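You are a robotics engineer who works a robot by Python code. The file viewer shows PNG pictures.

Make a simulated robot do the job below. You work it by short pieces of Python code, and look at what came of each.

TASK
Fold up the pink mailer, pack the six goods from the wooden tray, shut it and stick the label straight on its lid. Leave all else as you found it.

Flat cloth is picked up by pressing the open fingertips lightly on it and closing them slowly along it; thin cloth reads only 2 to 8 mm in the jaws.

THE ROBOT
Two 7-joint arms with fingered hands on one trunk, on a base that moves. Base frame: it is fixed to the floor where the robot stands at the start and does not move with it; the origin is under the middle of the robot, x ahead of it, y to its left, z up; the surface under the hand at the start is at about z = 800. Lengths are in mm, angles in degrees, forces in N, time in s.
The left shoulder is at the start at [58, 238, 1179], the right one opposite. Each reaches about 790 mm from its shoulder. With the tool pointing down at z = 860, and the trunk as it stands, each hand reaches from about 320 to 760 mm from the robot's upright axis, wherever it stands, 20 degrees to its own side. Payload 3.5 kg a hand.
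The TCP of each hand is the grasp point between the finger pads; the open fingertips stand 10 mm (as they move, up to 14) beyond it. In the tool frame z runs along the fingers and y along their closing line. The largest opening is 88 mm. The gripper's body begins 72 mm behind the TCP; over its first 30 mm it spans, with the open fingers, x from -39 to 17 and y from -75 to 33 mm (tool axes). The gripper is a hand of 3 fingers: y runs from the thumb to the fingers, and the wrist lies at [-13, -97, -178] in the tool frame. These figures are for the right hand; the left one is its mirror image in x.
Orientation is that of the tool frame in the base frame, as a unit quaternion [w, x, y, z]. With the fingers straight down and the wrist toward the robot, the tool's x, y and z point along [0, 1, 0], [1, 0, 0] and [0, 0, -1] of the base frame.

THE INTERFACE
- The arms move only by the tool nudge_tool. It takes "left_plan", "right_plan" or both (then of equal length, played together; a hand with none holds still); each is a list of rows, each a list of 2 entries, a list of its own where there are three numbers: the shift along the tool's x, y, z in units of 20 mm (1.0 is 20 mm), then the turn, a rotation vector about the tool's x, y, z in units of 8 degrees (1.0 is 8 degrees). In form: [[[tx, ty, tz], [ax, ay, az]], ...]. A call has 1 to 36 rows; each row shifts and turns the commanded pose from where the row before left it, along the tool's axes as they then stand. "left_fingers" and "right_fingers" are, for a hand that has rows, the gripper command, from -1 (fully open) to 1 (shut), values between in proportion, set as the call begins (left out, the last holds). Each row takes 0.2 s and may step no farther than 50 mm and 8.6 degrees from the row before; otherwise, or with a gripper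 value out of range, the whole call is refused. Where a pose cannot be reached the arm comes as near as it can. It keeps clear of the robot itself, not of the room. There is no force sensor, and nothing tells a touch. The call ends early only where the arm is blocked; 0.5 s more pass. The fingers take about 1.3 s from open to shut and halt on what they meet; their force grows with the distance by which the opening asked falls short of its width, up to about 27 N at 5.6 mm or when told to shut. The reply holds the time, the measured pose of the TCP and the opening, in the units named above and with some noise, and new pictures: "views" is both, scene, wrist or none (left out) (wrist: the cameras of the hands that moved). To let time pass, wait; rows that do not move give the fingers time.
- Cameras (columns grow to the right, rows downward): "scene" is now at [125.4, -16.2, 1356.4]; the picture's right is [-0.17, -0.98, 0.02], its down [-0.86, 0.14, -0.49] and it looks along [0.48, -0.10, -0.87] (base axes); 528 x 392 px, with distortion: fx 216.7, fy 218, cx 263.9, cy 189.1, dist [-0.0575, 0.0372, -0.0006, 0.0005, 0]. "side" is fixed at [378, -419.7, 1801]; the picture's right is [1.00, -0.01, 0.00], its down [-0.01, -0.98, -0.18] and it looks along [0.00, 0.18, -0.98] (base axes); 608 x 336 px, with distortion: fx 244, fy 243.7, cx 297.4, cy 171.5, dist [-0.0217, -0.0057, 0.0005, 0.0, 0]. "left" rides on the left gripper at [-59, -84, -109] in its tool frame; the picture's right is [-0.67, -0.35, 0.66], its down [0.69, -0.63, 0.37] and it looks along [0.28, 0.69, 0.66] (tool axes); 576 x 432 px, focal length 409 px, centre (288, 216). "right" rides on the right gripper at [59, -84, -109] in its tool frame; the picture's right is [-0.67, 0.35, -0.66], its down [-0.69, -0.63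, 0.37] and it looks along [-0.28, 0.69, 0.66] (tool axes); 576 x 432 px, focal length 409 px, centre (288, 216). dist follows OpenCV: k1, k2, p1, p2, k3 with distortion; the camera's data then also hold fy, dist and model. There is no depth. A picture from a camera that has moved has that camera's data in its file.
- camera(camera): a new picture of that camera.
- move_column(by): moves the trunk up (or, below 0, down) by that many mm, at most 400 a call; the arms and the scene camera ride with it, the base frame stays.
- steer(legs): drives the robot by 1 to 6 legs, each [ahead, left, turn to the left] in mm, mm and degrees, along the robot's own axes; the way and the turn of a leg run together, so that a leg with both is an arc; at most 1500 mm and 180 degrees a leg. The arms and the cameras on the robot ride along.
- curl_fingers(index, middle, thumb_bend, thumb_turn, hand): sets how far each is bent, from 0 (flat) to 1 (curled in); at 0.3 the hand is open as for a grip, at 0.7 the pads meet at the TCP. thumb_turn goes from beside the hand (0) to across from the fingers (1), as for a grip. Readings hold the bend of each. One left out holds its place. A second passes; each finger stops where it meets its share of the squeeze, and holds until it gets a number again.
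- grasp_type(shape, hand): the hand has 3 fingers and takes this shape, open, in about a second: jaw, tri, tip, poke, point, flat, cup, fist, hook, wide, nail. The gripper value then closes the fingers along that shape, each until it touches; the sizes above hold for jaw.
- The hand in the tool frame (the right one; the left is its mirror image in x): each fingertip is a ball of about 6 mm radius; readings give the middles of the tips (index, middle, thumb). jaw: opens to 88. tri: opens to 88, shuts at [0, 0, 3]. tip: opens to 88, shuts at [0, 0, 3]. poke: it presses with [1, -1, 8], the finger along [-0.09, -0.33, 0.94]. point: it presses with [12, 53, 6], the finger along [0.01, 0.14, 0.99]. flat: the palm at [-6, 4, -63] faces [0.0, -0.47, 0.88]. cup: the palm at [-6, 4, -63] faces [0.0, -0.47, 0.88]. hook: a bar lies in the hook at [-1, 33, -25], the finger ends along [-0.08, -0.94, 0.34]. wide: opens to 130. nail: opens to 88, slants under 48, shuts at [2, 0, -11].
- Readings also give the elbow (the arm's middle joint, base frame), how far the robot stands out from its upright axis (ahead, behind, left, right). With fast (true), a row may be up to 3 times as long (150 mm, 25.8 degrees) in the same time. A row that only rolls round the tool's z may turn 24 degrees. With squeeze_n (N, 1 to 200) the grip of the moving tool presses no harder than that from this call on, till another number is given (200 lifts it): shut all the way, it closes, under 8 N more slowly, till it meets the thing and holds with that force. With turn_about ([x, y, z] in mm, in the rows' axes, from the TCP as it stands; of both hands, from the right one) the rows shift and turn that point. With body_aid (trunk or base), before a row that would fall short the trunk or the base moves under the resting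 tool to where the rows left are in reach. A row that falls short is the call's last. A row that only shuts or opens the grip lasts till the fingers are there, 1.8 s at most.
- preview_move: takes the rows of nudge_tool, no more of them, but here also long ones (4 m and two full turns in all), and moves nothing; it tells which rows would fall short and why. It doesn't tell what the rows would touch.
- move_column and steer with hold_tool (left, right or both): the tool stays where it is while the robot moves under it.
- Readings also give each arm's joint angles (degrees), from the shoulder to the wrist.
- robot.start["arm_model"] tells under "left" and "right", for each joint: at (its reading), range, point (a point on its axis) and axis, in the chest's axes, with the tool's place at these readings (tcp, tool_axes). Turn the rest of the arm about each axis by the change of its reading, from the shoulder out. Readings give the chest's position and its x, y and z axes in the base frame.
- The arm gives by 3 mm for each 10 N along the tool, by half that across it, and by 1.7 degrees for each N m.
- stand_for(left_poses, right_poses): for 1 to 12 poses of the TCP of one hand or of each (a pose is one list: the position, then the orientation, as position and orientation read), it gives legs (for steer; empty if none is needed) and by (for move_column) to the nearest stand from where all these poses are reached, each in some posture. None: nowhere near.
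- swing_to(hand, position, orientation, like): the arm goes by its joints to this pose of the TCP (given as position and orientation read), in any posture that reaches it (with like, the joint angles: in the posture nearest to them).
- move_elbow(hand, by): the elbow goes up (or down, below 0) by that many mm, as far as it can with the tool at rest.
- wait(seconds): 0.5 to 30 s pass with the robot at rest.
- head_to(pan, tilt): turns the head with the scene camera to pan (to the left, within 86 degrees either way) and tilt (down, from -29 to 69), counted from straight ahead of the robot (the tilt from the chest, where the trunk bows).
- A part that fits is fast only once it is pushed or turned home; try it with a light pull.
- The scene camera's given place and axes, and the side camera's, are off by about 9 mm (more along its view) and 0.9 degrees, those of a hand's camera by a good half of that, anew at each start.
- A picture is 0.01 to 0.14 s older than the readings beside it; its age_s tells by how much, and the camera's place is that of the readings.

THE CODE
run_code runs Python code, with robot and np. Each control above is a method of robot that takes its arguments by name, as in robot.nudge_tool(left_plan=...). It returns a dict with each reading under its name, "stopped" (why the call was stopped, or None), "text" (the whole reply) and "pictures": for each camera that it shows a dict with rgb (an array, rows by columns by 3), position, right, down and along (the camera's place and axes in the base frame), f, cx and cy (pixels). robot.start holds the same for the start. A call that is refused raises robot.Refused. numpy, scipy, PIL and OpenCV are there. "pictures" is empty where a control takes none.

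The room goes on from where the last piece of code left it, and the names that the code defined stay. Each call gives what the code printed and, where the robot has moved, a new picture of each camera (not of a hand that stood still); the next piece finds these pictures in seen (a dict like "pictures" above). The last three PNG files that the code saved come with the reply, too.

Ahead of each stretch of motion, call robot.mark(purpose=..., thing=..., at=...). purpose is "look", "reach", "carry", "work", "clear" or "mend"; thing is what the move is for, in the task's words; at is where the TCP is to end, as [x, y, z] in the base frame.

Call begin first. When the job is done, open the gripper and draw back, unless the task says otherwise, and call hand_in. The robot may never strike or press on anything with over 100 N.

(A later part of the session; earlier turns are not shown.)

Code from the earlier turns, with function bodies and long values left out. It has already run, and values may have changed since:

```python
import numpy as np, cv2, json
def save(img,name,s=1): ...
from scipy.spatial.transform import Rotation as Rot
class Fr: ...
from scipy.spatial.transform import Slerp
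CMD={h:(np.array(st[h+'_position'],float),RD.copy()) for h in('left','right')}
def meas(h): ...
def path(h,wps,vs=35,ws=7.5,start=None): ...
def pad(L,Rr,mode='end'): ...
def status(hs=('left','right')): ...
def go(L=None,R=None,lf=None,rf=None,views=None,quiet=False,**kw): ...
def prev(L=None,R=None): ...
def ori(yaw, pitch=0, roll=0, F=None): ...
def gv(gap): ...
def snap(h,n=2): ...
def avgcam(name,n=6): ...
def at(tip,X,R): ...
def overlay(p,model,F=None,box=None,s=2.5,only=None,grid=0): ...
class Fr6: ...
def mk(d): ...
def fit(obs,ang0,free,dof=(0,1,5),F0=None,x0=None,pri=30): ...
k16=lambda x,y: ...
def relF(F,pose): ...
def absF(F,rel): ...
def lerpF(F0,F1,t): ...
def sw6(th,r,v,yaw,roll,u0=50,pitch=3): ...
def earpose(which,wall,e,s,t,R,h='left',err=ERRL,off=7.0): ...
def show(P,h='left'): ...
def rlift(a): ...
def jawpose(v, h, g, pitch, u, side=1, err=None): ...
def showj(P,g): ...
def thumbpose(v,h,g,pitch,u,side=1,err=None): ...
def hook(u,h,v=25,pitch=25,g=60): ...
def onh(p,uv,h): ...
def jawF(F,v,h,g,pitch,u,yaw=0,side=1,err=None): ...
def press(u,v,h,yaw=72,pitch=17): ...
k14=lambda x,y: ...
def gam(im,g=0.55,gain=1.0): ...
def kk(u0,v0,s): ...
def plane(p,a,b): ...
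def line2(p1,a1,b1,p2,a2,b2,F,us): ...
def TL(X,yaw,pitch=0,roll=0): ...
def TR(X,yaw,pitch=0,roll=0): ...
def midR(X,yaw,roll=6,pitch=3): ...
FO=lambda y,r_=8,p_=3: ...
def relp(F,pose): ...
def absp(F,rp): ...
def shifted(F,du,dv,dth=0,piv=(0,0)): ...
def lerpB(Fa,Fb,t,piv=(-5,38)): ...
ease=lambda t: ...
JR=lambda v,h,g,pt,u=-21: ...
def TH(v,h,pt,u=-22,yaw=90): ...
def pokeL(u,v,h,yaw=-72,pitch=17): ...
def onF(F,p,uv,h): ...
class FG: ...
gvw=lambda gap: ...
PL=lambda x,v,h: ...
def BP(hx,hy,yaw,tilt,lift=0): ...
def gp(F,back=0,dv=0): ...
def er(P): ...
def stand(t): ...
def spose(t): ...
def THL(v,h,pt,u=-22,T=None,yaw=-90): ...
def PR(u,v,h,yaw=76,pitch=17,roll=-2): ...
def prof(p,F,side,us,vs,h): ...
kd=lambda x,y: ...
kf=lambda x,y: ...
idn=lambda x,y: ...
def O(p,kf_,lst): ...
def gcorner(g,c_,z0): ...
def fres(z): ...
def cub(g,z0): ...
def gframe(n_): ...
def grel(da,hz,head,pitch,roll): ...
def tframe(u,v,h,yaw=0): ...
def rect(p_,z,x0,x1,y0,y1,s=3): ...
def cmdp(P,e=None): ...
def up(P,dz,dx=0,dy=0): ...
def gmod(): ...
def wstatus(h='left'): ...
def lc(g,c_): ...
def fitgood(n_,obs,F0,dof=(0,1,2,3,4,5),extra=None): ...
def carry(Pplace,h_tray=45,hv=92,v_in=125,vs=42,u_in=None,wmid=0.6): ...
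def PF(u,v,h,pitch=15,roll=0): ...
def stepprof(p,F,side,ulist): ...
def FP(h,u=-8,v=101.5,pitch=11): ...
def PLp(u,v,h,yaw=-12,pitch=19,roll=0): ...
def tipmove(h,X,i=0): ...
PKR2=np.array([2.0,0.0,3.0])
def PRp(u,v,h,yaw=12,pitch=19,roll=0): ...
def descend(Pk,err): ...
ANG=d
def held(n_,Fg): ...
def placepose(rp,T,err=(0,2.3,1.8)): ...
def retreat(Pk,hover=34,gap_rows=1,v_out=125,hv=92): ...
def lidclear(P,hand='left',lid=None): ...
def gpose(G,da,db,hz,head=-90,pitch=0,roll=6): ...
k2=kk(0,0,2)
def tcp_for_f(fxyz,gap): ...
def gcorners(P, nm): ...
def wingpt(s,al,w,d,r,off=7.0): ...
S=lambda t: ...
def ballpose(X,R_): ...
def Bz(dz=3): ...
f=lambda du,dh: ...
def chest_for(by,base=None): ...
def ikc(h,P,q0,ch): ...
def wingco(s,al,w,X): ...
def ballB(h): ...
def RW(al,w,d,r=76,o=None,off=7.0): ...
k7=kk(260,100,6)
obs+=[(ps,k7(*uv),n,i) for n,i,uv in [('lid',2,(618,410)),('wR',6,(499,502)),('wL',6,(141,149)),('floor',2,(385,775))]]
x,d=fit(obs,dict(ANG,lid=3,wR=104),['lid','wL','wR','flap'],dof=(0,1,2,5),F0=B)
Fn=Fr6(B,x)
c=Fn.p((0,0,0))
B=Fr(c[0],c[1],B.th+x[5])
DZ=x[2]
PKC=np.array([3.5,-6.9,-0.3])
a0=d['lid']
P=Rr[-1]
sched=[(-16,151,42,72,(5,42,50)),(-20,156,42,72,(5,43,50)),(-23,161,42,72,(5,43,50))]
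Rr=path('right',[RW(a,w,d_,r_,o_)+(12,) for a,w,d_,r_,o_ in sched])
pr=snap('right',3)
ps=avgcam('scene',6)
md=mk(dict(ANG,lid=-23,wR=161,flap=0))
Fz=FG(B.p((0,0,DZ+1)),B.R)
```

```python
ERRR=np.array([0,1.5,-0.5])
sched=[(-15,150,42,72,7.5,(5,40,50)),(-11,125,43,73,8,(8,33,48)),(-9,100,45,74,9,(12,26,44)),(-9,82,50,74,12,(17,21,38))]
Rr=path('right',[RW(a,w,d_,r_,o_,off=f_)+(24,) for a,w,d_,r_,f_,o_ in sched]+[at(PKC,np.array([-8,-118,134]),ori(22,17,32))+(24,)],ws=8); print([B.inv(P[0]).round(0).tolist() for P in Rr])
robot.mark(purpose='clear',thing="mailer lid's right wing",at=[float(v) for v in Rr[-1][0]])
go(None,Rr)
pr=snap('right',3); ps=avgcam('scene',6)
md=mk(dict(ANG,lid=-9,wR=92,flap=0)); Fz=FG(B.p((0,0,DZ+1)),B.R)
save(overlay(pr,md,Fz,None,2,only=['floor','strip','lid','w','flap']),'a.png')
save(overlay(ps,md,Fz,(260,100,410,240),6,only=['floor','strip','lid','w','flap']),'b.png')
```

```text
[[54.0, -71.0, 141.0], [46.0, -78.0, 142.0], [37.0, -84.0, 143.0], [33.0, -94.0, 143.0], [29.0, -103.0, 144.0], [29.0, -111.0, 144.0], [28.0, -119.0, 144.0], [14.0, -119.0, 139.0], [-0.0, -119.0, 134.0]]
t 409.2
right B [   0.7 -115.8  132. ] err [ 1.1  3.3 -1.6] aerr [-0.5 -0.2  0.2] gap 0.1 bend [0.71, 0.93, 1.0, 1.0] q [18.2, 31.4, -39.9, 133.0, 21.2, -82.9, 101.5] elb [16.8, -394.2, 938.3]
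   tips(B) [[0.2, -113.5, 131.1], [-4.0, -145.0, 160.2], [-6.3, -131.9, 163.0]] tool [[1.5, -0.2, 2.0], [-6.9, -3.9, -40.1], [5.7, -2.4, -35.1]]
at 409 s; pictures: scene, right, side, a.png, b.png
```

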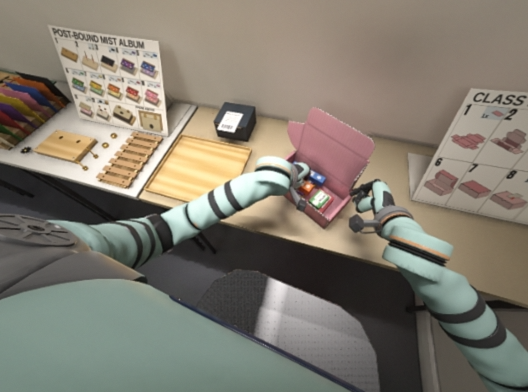

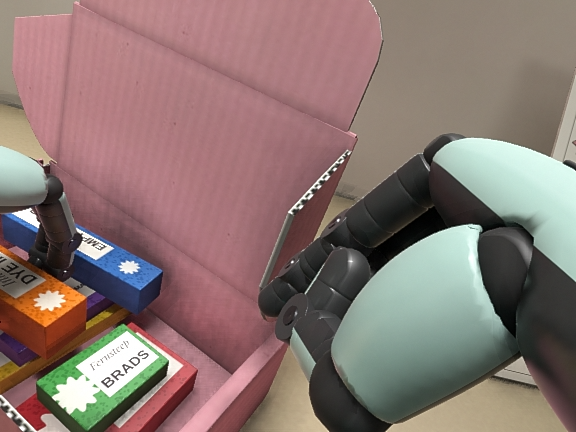

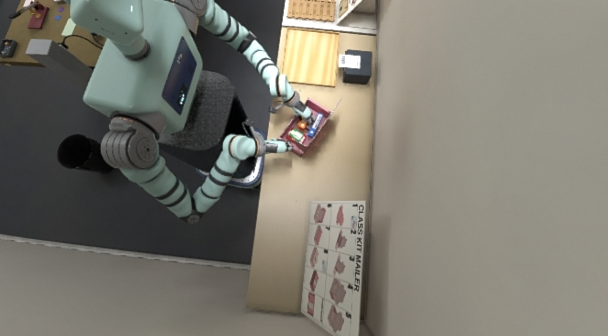

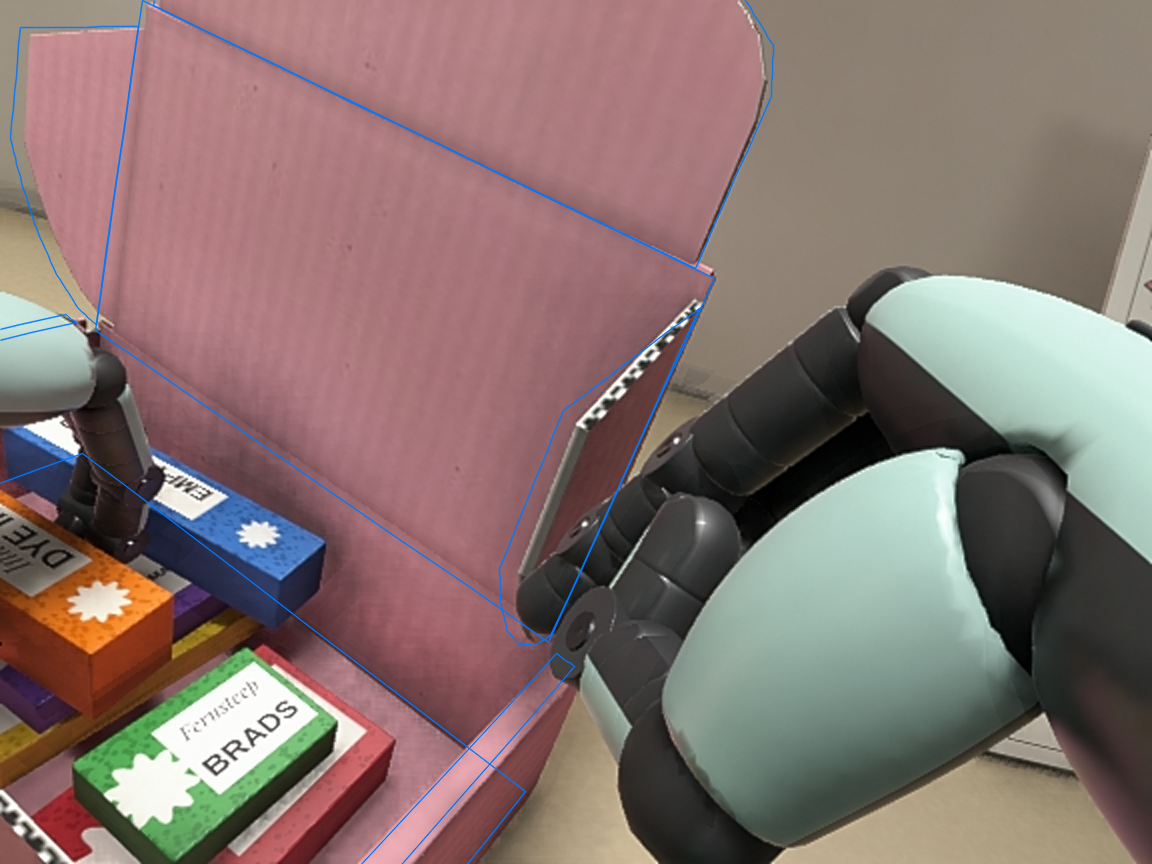

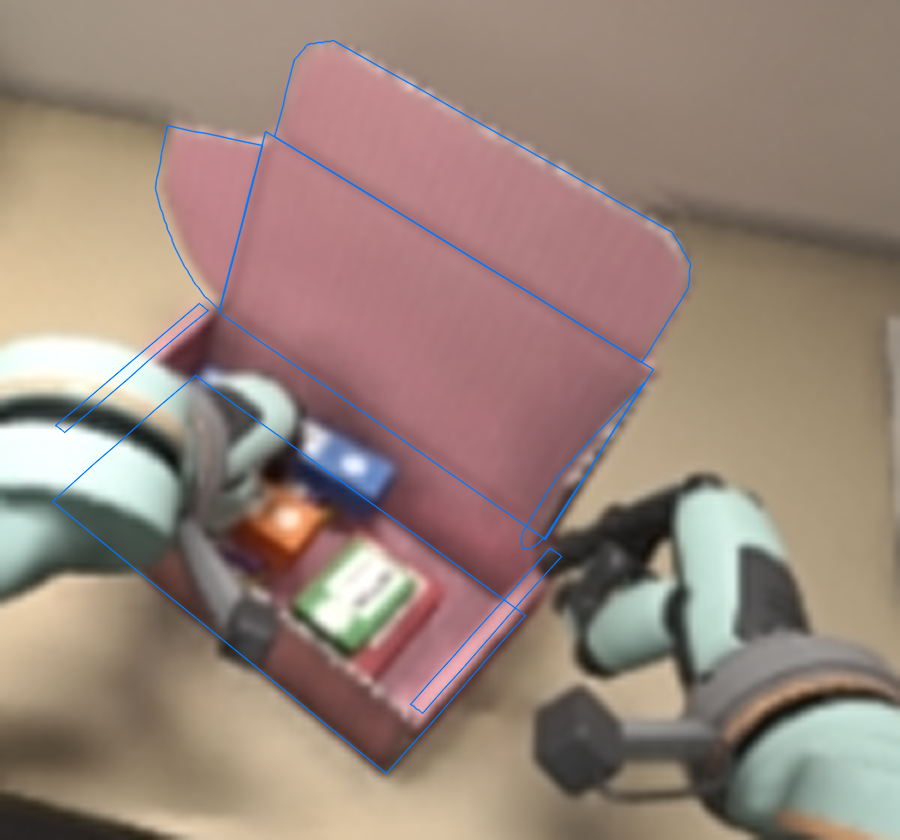

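```python
obs=[(pr,k2(*uv),n,i) for n,i,uv in [('lid',2,(712,274)),('wR',7,(698,303)),('wR',6,(582,428)),('wR',5,(522,574)),('flap',7,(697,263)),('wL',6,(30,36)),('wL',7,(143,32)),('lid',1,(148,8))]]
obs+=[(ps,k7(*uv),n,i) for n,i,uv in [('lid',2,(652,370)),('wR',6,(566,482)),('wL',6,(172,123)),('floor',2,(385,775))]]
x,d=fit(obs,dict(ANG,lid=-9,wR=86),['lid','wL','wR','flap'],dof=(0,1,2,5),F0=B)
Fn=Fr6(B,x); c=Fn.p((0,0,0)); B=Fr(c[0],c[1],B.th+x[5]); ANG.update(d); DZ=x[2]; HH=61.5+DZ; print(c,B.th)
print('green top',[onh(pr,k2(*uv),35.0).round(1) for uv in [(249,648),(336,719),(175,860),(73,766)]])
print('orange top',[onh(pr,k2(*uv),47.6).round(1) for uv in [(173,596),(90,655)]],'blue',[onh(pr,k2(*uv),46).round(1) for uv in [(325,545),(279,583),(3,428)]])
print('purple',[onh(pr,k2(*uv),25.5).round(1) for uv in [(38,709)]],'red',[onh(pr,k2(*uv),21.4).round(1) for uv in [(264,645),(394,739)]])
status()
```

```text
pose [ 2.   0.4  1.9  0.   0.  -0.2] {'lid': -8.8, 'wL': 0.4, 'wR': 86.8, 'flap': -12.5} res [1.2 1.3 0.9 1.3 1.6 1.1 0.5 1.  0.4 0.7 0.3 1.2]
[422.17141849 -46.02011376 801.93776806] -34.76664506679453
green top [array([ 15.9, -27.7,  35. ]), array([ 15.7, -61.5,  35. ]), array([-33.8, -62.4,  35. ]), array([-34.4, -27.6,  35. ])]
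orange top [array([ 6.2, -8.1, 47.6]), array([-19.3, -11.4,  47.6])] blue [array([ 51.9, -18.5,  46. ]), array([ 30.8, -21.6,  46. ]), array([14.9, 83.7, 46. ])]
purple [array([-27.4,  -1.9,  25.5])] red [array([ 27.9, -21.6,  21.4]), array([ 30.3, -72.2,  21.4])]
left B [-16.   23.1  36.6] err [-0.7 -0.2  8.1] aerr [-0.1 -0.5  0.4] gap 22.0 bend [0.6, 0.59, 0.6, 1.0] q [23.0, 20.5, -36.0, 111.1, 30.7, -88.0, 59.5] elb [183.2, 282.3, 929.3]
   tips(B) [[1.4, 19.8, 35.7], [1.4, 33.8, 35.8], [-30.5, 21.4, 33.8]] tool [[-5.5, 16.6, 2.8], [8.4, 18.4, 2.9], [0.2, -14.8, 1.1]]
right B [  -0.9 -116.2  132. ] err [ 1.1  3.3 -1.6] aerr [-0.5 -0.2  0.2] gap 0.1 bend [0.71, 0.93, 1.0, 1.0] q [18.2, 31.4, -39.9, 133.0, 21.2, -82.9, 101.5] elb [16.8, -394.2, 938.3]
   tips(B) [[-1.4, -113.9, 131.1], [-5.5, -145.5, 160.2], [-7.8, -132.3, 163.0]] tool [[1.5, -0.2, 2.0], [-6.9, -3.9, -40.1], [5.7, -2.4, -35.1]]
at 409 s; pictures: none, as the robot has not moved
```

```python
def handpts(h,shape,gap=40):
    sx=-1 if h=='left' else 1
    if shape=='poke': P=[(2,0,3,6),(2,10,-14,8),(3,26,-32,9),(4,27,-50,9),(-9,24,-45,10),(-8,-3,-40,7),(6,-3,-35,7),(6,-25,-36,10),(3,-34,-58,13),(-2,10,-70,24),(-2,-20,-85,26),(-8,-30,-110,34),(-13,-97,-178,46),(-11,-65,-145,42),(59,-84,-109,22)]
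    else:
        g=(gap+12)/2
        P=[(5,g,3,6.5),(-9,g,3,6.5),(6,g+7,-12,8),(-10,g+7,-12,8),(7,g*0.6+24,-32,9),(-12,g*0.6+24,-32,9),(7,g*0.3+24,-52,9),(-12,g*0.3+24,-52,9),(0,-g,2,7),(0,-g-4,-18,9),(0,-g*0.5-24,-42,11),(2,-36,-62,14),(-2,10,-70,24),(-2,-20,-85,26),(-8,-30,-110,34),(-13,-97,-178,46),(-11,-65,-145,42),(59,-84,-109,22)]
    P=np.array(P,float); P[:,0]*=sx; return P
def polydist(X,poly):
    o=poly[0]; n=np.cross(poly[1]-poly[0],poly[-1]-poly[0]); n/=np.linalg.norm(n); e1=(poly[1]-o)/np.linalg.norm(poly[1]-o); e2=np.cross(n,e1)
    q=np.array([[(p-o)@e1,(p-o)@e2] for p in poly],np.float32); s=cv2.pointPolygonTest(q,(float((X-o)@e1),float((X-o)@e2)),True)
    return np.hypot((X-o)@n,max(0,-s))
def clear(P,h,shape,md,gap=40,keys=('lid','flap','wL','wR','front','back','outerL','innerL','outerR','innerR'),dz=None,skip=()):
    dz=DZ if dz is None else dz; H=handpts(h,shape,gap); best=(1e9,)
    for i,s in enumerate(H):
        if i in skip: continue
        X=B.inv(P[0]+P[1]@s[:3])-[0,0,dz]
        for k in keys:
            dd=polydist(X,md[k])-s[3]-1
            if dd<best[0]: best=(round(dd),i,k)
    return best
def hh(Pl,Pr,sl_='jaw',sr_='poke',gap=40):
    A=handpts('left',sl_,gap); Bp=handpts('right',sr_,gap); a=A[:,:3]@Pl[1].T+Pl[0]; b=Bp[:,:3]@Pr[1].T+Pr[0]
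    D=np.linalg.norm(a[:,None]-b[None],axis=2)-A[:,3:4]-Bp[:,3]; i,j=np.unravel_index(D.argmin(),D.shape); return round(D.min()),int(i),int(j)
ERRL=np.array([-0.5,0,2.0]); PKL=np.array([-5,28.5,3])
def LW(al,w,d,r=77,o=None,off=7.0): return at(PKL,wingpt(1,al,w,d,r,off)-ERRL,ori(*o))
L0=CMD['left']; Le=LW(-9,0,74,77,(-15,5,-50),off=21); sl=Slerp([0,1],Rot.from_matrix([L0[1],Le[1]])); S=lambda t:sl(t).as_matrix(); XE=B.inv(Le[0]); print(XE)
Ll=path('left',[up(L0,9)+(9,),up(L0,26)+(17,),(B.p((-17,30,80)),S(0.08),28),(B.p((-14,70,112)),S(0.33),32),(B.p((0,135,134)),S(0.65),36),(B.p((28,174,XE[2])),S(0.9),28),Le+(22,)],ws=8)
R0=CMD['right']; Re=at(PKR2,np.array([-8,-40,41-6.0])-[0.5,2.5,0.5],ori(35,10,0)); sr=Slerp([0,1],Rot.from_matrix([R0[1],Re[1]])); SR=lambda t:sr(t).as_matrix()
Rr=[R0,R0]+path('right',[(B.p((-20,-100,122)),SR(0.3),16),(B.p((-22,-62,98)),SR(0.8),22),(B.p((-12,-45,70)),SR(1),20),up(Re,13)+(22,),up(Re,5)+(8,),Re+(5,)],ws=8)
Ll,Rr=pad(Ll,Rr); md=mk(ANG); print(len(Ll)); prev(Ll,Rr)
for a,b in zip(Ll,Rr): print(B.inv(a[0]).round(0),clear(a,'left','jaw',md,28),B.inv(b[0]).round(0),clear(b,'right','poke',md),hh(a,b,gap=28))
print(clear(Re,'right','poke',mk(dict(ANG,lid=13))))
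```

```text
[ 62.54210354 181.89378044 130.69880413]
12
every row is in reach
left fingertips at the last pose, as now bent (base frame): [[584.0, 54.0, 936.0], [592.0, 59.0, 924.0], [566.0, 80.0, 931.0]]
right fingertips at the last pose, as now bent (base frame): [[393.0, -74.0, 834.0], [382.0, -83.0, 874.0], [385.0, -71.0, 870.0]]
[-15.  23.  38.] (0, 10, 'front') [  -2. -120.  134.] (17, 0, 'wR') (89, 17, 7)
[-15.  23.  55.] (6, 9, 'front') [  -2. -120.  134.] (17, 0, 'wR') (87, 17, 7)
[-17.  30.  80.] (15, 8, 'front') [ -11. -110.  128.] (11, 2, 'wR') (75, 17, 14)
[-15.  50.  96.] (28, 8, 'front') [ -20. -100.  122.] (9, 2, 'wR') (91, 17, 14)
[-14.  70. 112.] (38, 5, 'lid') [-21. -87. 114.] (7, 4, 'wR') (111, 17, 14)
[ -9.  92. 119.] (33, 5, 'wL') [-21. -75. 106.] (13, 4, 'wR') (134, 17, 14)
[ -5. 113. 127.] (28, 5, 'wL') [-22. -62.  98.] (24, 9, 'wR') (145, 0, 2)
[  0. 135. 134.] (25, 5, 'wL') [-17. -53.  84.] (27, 9, 'wR') (156, 0, 2)
[ 14. 154. 132.] (19, 2, 'wL') [-12. -45.  70.] (29, 7, 'front') (166, 0, 3)
[ 28. 174. 131.] (18, 0, 'wL') [ -8. -44.  50.] (15, 7, 'front') (187, 0, 3)
[ 45. 178. 131.] (13, 0, 'wL') [ -8. -44.  42.] (11, 7, 'front') (196, 0, 3)
[ 63. 182. 131.] (20, 0, 'wL') [ -8. -44.  37.] (9, 7, 'front') (206, 8, 3)
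(2, 11, 'wR')
at 409 s; pictures: scene, side
```

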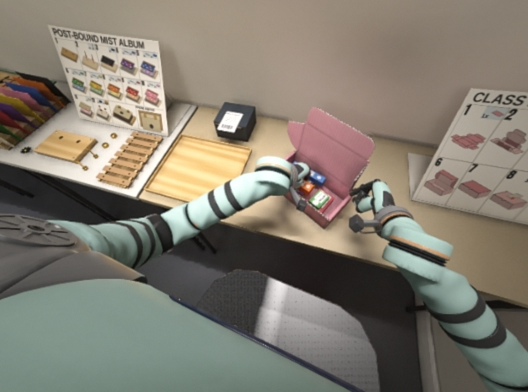

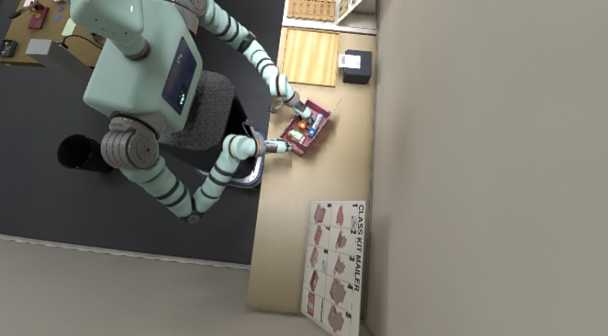

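```python
Re=at(PKR2,np.array([-9,-38,41-6.0])-[0.5,2.5,0.5],ori(26,7,0)); sr=Slerp([0,1],Rot.from_matrix([R0[1],Re[1]])); SR=lambda t:sr(t).as_matrix()
Rr=[R0,R0]+path('right',[(B.p((-28,-102,122)),SR(0.3),18),(B.p((-26,-62,98)),SR(0.8),24),(B.p((-12,-43,70)),SR(1),20),up(Re,13)+(22,),up(Re,5)+(8,),Re+(5,)],ws=8)
print([clear(b,'right','poke',md)[0] for b in Rr],clear(Re,'right','poke',mk(dict(ANG,lid=13))))
Ll,Rr=pad(Ll,Rr)
robot.mark(purpose='reach',thing="mailer lid's left wing",at=[float(v) for v in Le[0]])
go(Ll,Rr,lf=gv(28))
pl=snap('left',3); pr=snap('right',2); ps=avgcam('scene',6); Fz=FG(B.p((0,0,DZ)),B.R)
save(overlay(pl,md,Fz,None,2,only=['floor','strip','lid','w','flap']),'a.png')
save(overlay(ps,md,Fz,(260,100,410,240),6,only=['floor','strip','lid','w','flap']),'b.png'); save(pr['rgb'],'c.png',1.5)
```

```text
[17, 17, 14, 17, 14, 16, 27, 29, 31, 16, 11, 8] (8, 7, 'front')
t 412.1
left B [ 61.3 183.  132.6] err [-1.2  1.1  1.9] aerr [-0.2 -0.1  0.3] gap 28.2 bend [0.57, 0.58, 0.56, 1.0] q [54.6, 28.5, -5.7, 40.1, 120.7, -99.7, 6.0] elb [324.6, 272.2, 1054.4]
   tips(B) [[79.2, 174.0, 136.4], [82.1, 183.0, 124.5], [40.5, 184.7, 130.6]] tool [[-5.5, 19.4, 2.5], [9.7, 19.9, 2.9], [-0.8, -20.9, 2.2]]
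right B [ -7.1 -37.6  44.8] err [1.8 4.9 7.3] aerr [-0.  -0.6  0.2] gap 0.1 bend [0.72, 0.93, 1.0, 1.0] q [34.1, 12.0, -52.6, 104.6, 25.5, -106.3, 93.7] elb [111.7, -293.0, 941.1]
   tips(B) [[-8.6, -36.4, 42.6], [-12.3, -47.6, 84.1], [-16.0, -35.4, 79.3]] tool [[1.7, -1.1, 2.1], [-6.9, -3.9, -40.1], [5.7, -2.4, -35.1]]
at 412 s; pictures: scene, right, left, side, a.png, b.png, c.png
```

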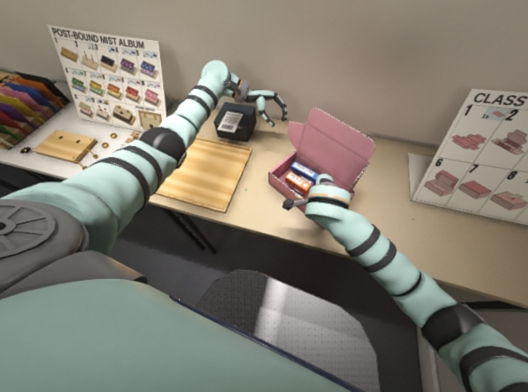

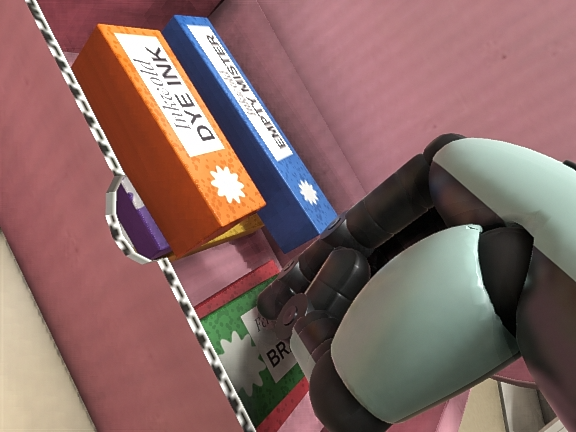

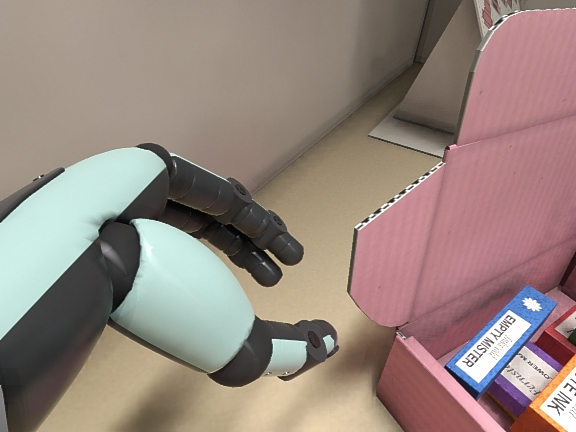

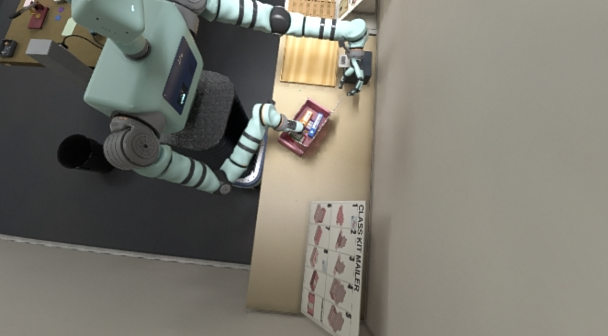

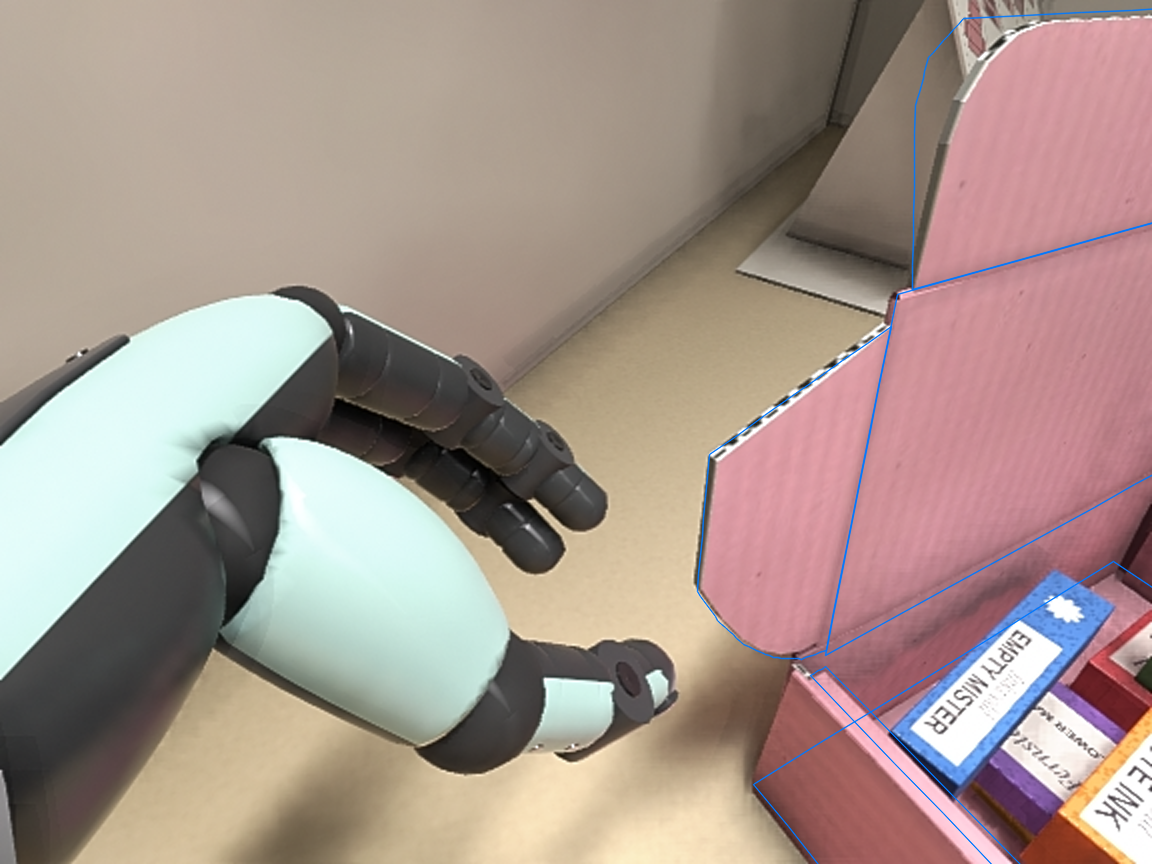

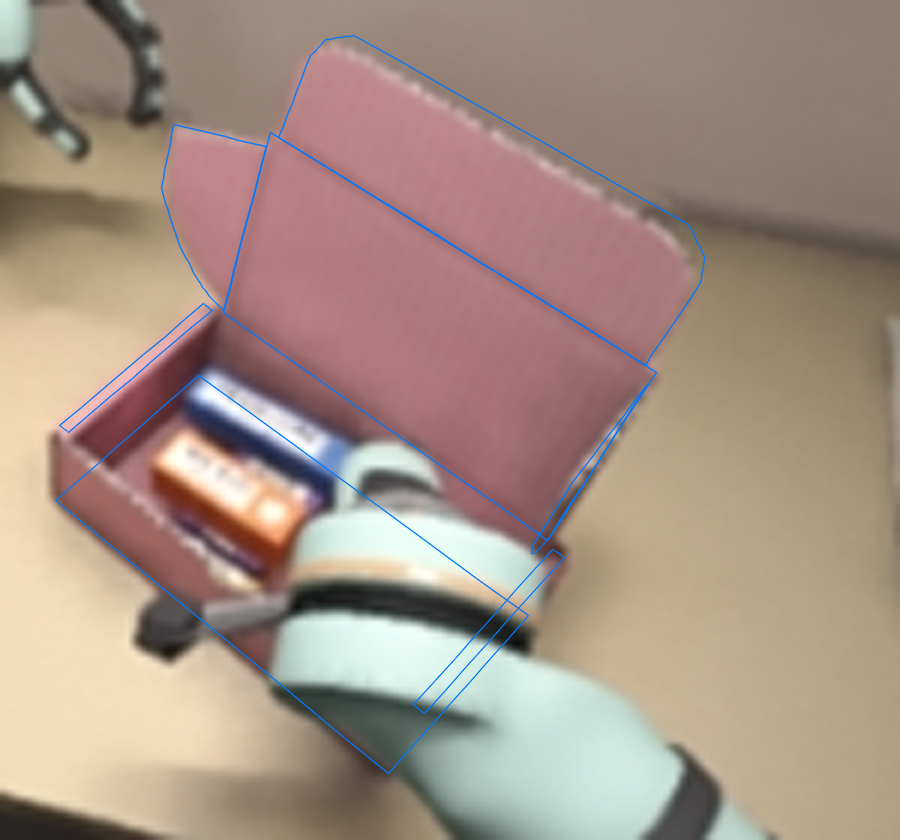

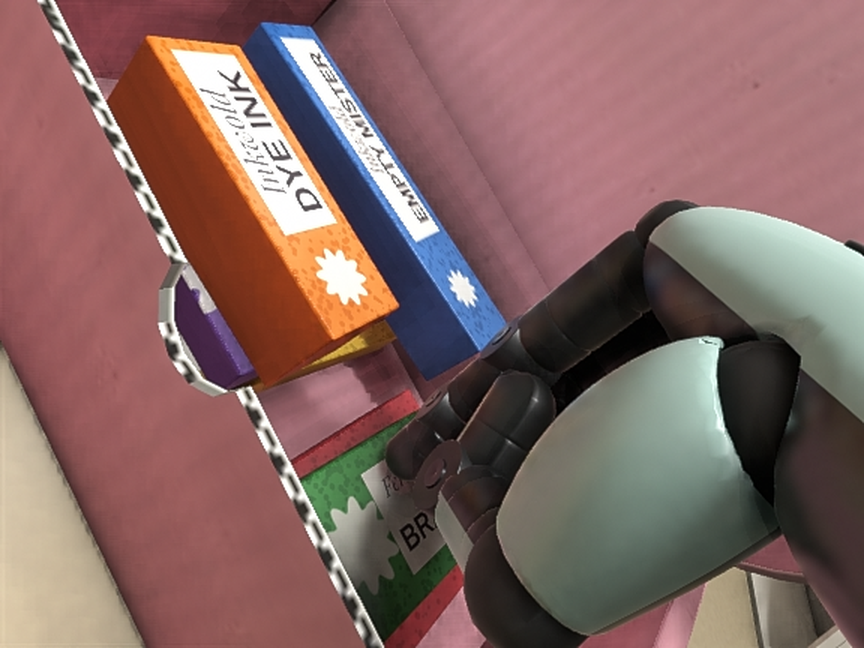

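```python
ANG['flap']=-2; ERRL=np.array([-0.8,0.8,1.8])
sched=[(-9,0,56,16,(-15,5,-50)),(-9,0,42,12,(-15,5,-50)),(-5,1,41.5,7,(-15,5,-50)),(0,4,42,7,(-15,5,-50)),(5,11,42,7,(-15,5,-50)),(8,22,41.5,7,(-15,5,-50)),(9,35,41,7,(-15,6,-50)),(9,48,40.5,7,(-15,8,-50)),(8,61,40,7,(-14,11,-50)),(7,74,39.5,7,(-13,15,-50)),(6,87,39,7,(-11,19,-50)),(4,100,39,7,(-9,23,-50))]
Ll=path('left',[LW(a,w,d_,76,o_,off=f_)+(20 if i<2 else 13,) for i,(a,w,d_,f_,o_) in enumerate(sched)]); print(len(Ll)); prev(Ll)
for (a,w,d_,f_,o_) in sched: P=LW(a,w,d_,76,o_,off=f_); print(a,w,B.inv(P[0]).round(0),clear(P,'left','jaw',mk(dict(ANG,lid=a,wL=w)),44,skip=(0,1)),hh(P,CMD['right'],gap=44))
for (a,w,d_,o_) in [(-5,125,40,(-7,31,-50)),(-12,146,41,(-5,40,-50)),(-17,170,41,(-5,43,-50))]: P=LW(a,w,d_,73,o_); print(a,w,B.inv(P[0]).round(0),clear(P,'left','jaw',mk(dict(ANG,lid=a,wL=w)),44,skip=(0,)),hh(P,CMD['right'],gap=44))
```

```text
12
every row is in reach
left fingertips at the last pose, as now bent (base frame): [[479.0, 32.0, 934.0], [485.0, 38.0, 924.0], [446.0, 52.0, 921.0]]
-9 0 [ 58. 163. 131.] (18, 2, 'wL') (184, 8, 9)
-9 0 [ 54. 149. 131.] (10, 2, 'wL') (169, 8, 9)
-5 1 [ 43. 149. 133.] (6, 2, 'wL') (168, 8, 9)
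0 4 [ 34. 149. 134.] (7, 2, 'wL') (166, 0, 9)
5 11 [ 22. 150. 134.] (9, 2, 'wL') (162, 0, 9)
8 22 [ 11. 148. 132.] (10, 2, 'wL') (158, 0, 9)
9 35 [  0. 144. 130.] (11, 2, 'wL') (152, 0, 9)
9 48 [ -7. 138. 128.] (11, 2, 'wL') (145, 0, 9)
8 61 [-12. 130. 127.] (10, 2, 'wL') (138, 0, 9)
7 74 [-16. 120. 126.] (10, 2, 'wL') (130, 0, 9)
6 87 [-17. 109. 125.] (9, 2, 'wL') (121, 0, 9)
4 100 [-16.  97. 125.] (9, 2, 'wL') (109, 8, 9)
-5 125 [  0.  76. 126.] (5, 1, 'wL') (81, 8, 9)
-12 146 [ 19.  59. 125.] (2, 1, 'wL') (59, 17, 14)
-17 170 [ 41.  49. 121.] (-3, 1, 'wL') (45, 17, 14)
at 412 s; pictures: scene, side
```

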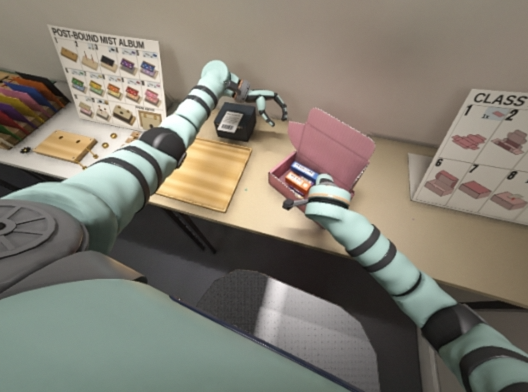

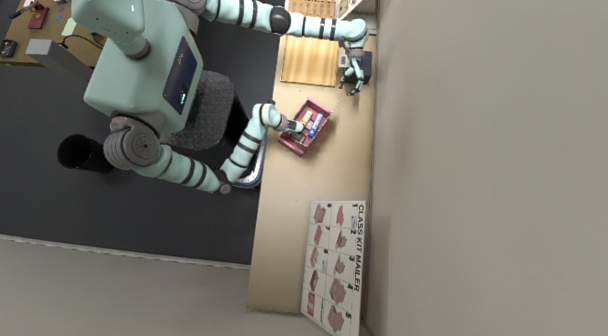

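```python
robot.mark(purpose='work',thing="mailer lid's left wing",at=[float(v) for v in Ll[-1][0]])
go(Ll,lf=gv(44)); status(['right'])
pl=snap('left',3); ps=avgcam('scene',6); md=mk(dict(ANG,lid=4,wL=100))
save(overlay(pl,md,Fz,None,2,only=['floor','strip','lid','w','flap']),'a.png')
save(overlay(ps,md,Fz,(260,100,410,240),6,only=['floor','strip','lid','w','flap']),'b.png')
```

```text
t 415.0
left B [-16.4  99.1 130.1] err [-0.8  1.6  4.6] aerr [0.1 0.2 0.6] gap 42.8 bend [0.51, 0.5, 0.51, 1.0] q [15.9, 21.4, 0.6, 101.7, 94.5, -71.3, 22.6] elb [157.0, 313.6, 924.5]
   tips(B) [[8.5, 96.9, 137.9], [11.9, 107.2, 127.8], [-43.0, 92.7, 120.2]] tool [[-5.1, 25.4, 4.0], [9.5, 27.8, 3.2], [1.1, -28.9, 3.1]]
right B [ -5.1 -38.9  43.5] err [3.9 3.5 6. ] aerr [ 0.  -0.6  0.1] gap 0.1 bend [0.74, 0.93, 1.0, 1.0] q [34.3, 12.1, -52.5, 104.3, 25.5, -106.0, 93.6] elb [111.2, -293.6, 941.0]
   tips(B) [[-13.0, -39.3, 43.5], [-10.3, -49.0, 82.8], [-13.9, -36.7, 78.0]] tool [[3.1, -7.2, -1.0], [-6.9, -3.9, -40.1], [5.7, -2.4, -35.1]]
at 415 s; pictures: scene, left, side, a.png, b.png
```

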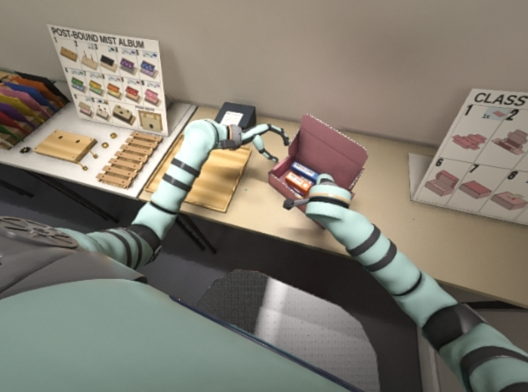

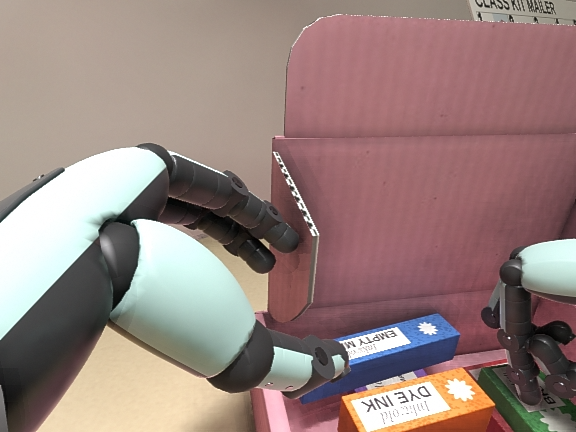

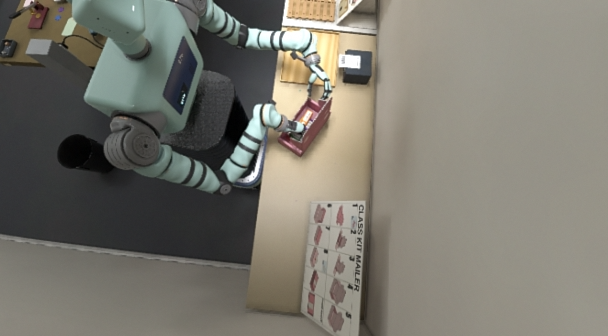

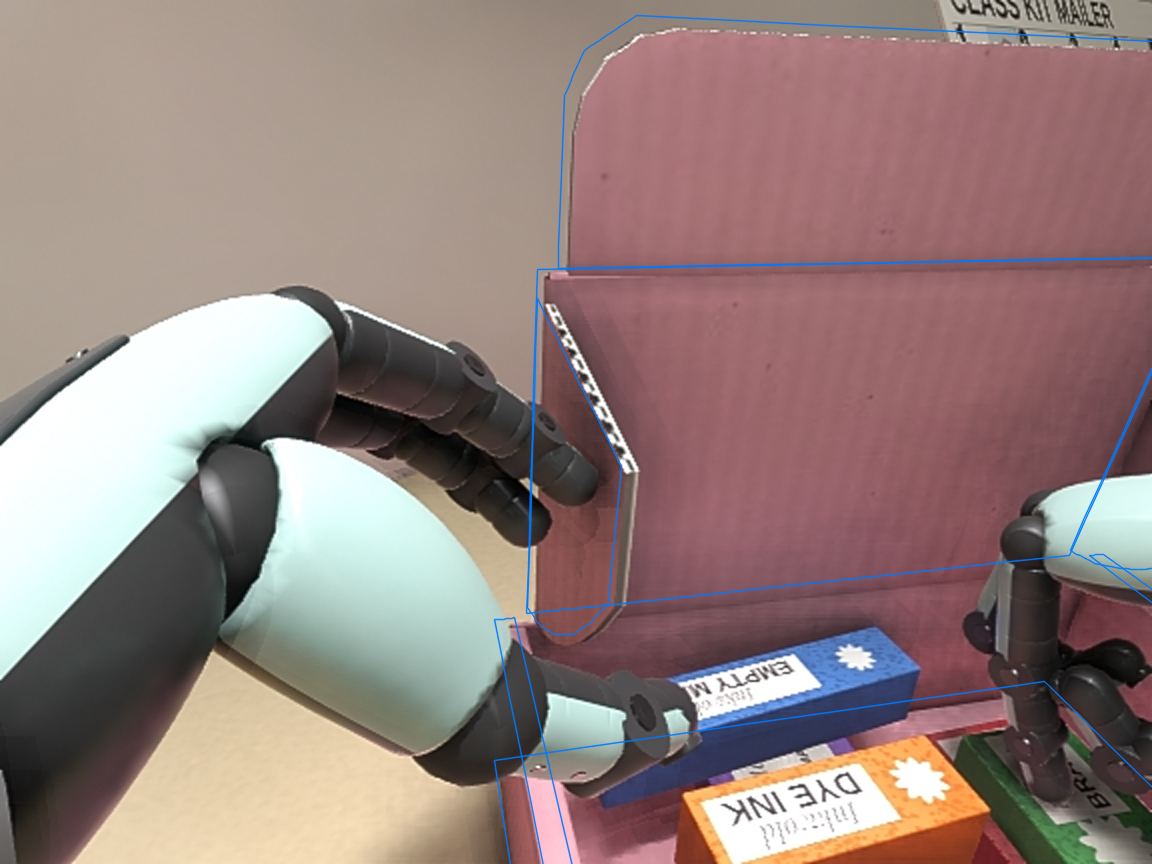

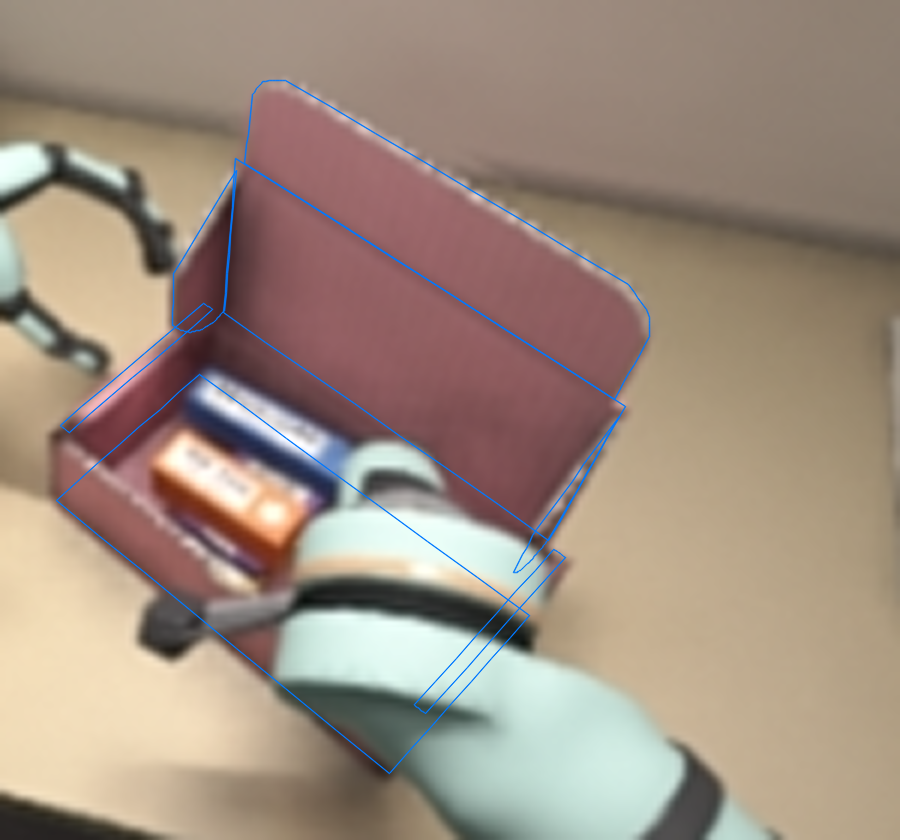

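```python
PKL=np.array([-5,26,3.5]); ERRL=np.array([0,1.6,3.8])
print(ballB('left').round(1),wingco(1,4,102,ballB('left')))
sched=[(1,112,42.5,76,(-7,26,-50)),(-2,122,42.5,76,(-5,29,-50)),(-6,132,42.5,75.5,(-3,32,-50)),(-9,142,42.5,75,(0,34,-50)),(-12,152,42.5,75,(2,35,-50)),(-15,162,42.5,75,(4,35,-50)),(-17.5,171,42.5,75,(5,35,-50))]
Ll=path('left',[LW(a,w,d_,r_,o_)+(14,) for a,w,d_,r_,o_ in sched]); print(len(Ll)); prev(Ll)
for a,w,d_,r_,o_ in sched:
    P=LW(a,w,d_,r_,o_); P2=(P[0]+B.R@ERRL,P[1]); print(a,w,B.inv(P[0]).round(0),clear(P2,'left','jaw',mk(dict(ANG,lid=a,wL=w)),41,skip=(0,)),hh(P2,meas('right'),gap=44))
```

```text
[  8.5  96.9 137.9] [41.2, 77.6, 8.7]
7
every row is in reach
left fingertips at the last pose, as now bent (base frame): [[508.0, -37.0, 937.0], [513.0, -28.0, 927.0], [457.0, -32.0, 913.0]]
1 112 [-12.  86. 126.] (8, 1, 'wL') (94, 8, 9)
-2 122 [ -6.  77. 127.] (7, 1, 'wL') (81, 8, 9)
-6 132 [  4.  68. 128.] (6, 1, 'wL') (69, 8, 9)
-9 142 [ 13.  61. 127.] (5, 1, 'wL') (58, 8, 9)
-12 152 [ 23.  54. 127.] (3, 1, 'wL') (51, 8, 9)
-15 162 [ 33.  50. 126.] (1, 1, 'wL') (47, 17, 14)
-17.5 171 [ 43.  46. 124.] (-1, 1, 'wL') (45, 17, 14)
at 416 s; pictures: scene, side
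```

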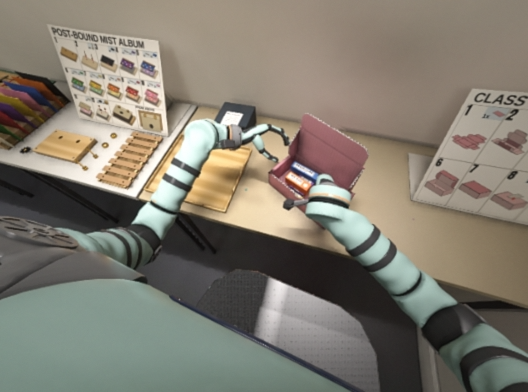

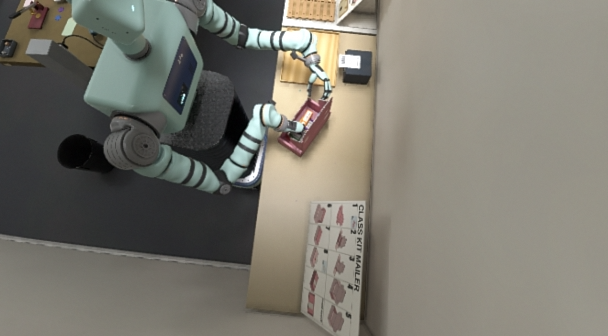

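```python
robot.mark(purpose='work',thing="mailer lid's left wing",at=[float(v) for v in Ll[-1][0]])
go(Ll); status(['right'])
pl=snap('left',3); ps=avgcam('scene',6); md=mk(dict(ANG,lid=-17.5,wL=171))
save(overlay(pl,md,Fz,None,2,only=['floor','strip','lid','w','flap']),'a.png')
save(overlay(ps,md,Fz,(260,100,410,240),6,only=['floor','strip','lid','w','flap']),'b.png')
```

```text
t 417.5
left B [ 42.7  48.5 125.2] err [-0.2  2.   1.5] aerr [-0.1 -0.2  0.2] gap 43.9 bend [0.5, 0.5, 0.51, 1.0] q [10.9, 5.1, -8.0, 106.6, 48.7, -43.2, 32.9] elb [108.8, 240.0, 897.3]
   tips(B) [[66.1, 58.0, 137.1], [65.7, 67.0, 126.5], [22.2, 32.6, 112.0]] tool [[-4.4, 27.4, 3.1], [9.5, 27.8, 3.2], [1.1, -28.9, 3.1]]
right B [ -8.5 -39.   41.9] err [0.5 3.5 4.4] aerr [-0.1 -0.2  0.2] gap 0.1 bend [0.76, 0.93, 1.0, 1.0] q [34.2, 12.1, -52.5, 104.2, 25.8, -106.0, 93.5] elb [109.9, -297.3, 940.3]
   tips(B) [[-18.3, -39.7, 43.7], [-13.4, -48.9, 81.2], [-17.3, -36.9, 75.4]] tool [[3.7, -8.9, -2.9], [-6.9, -3.9, -40.1], [5.6, -2.8, -34.1]]
at 418 s; pictures: scene, left, side, a.png, b.png
```

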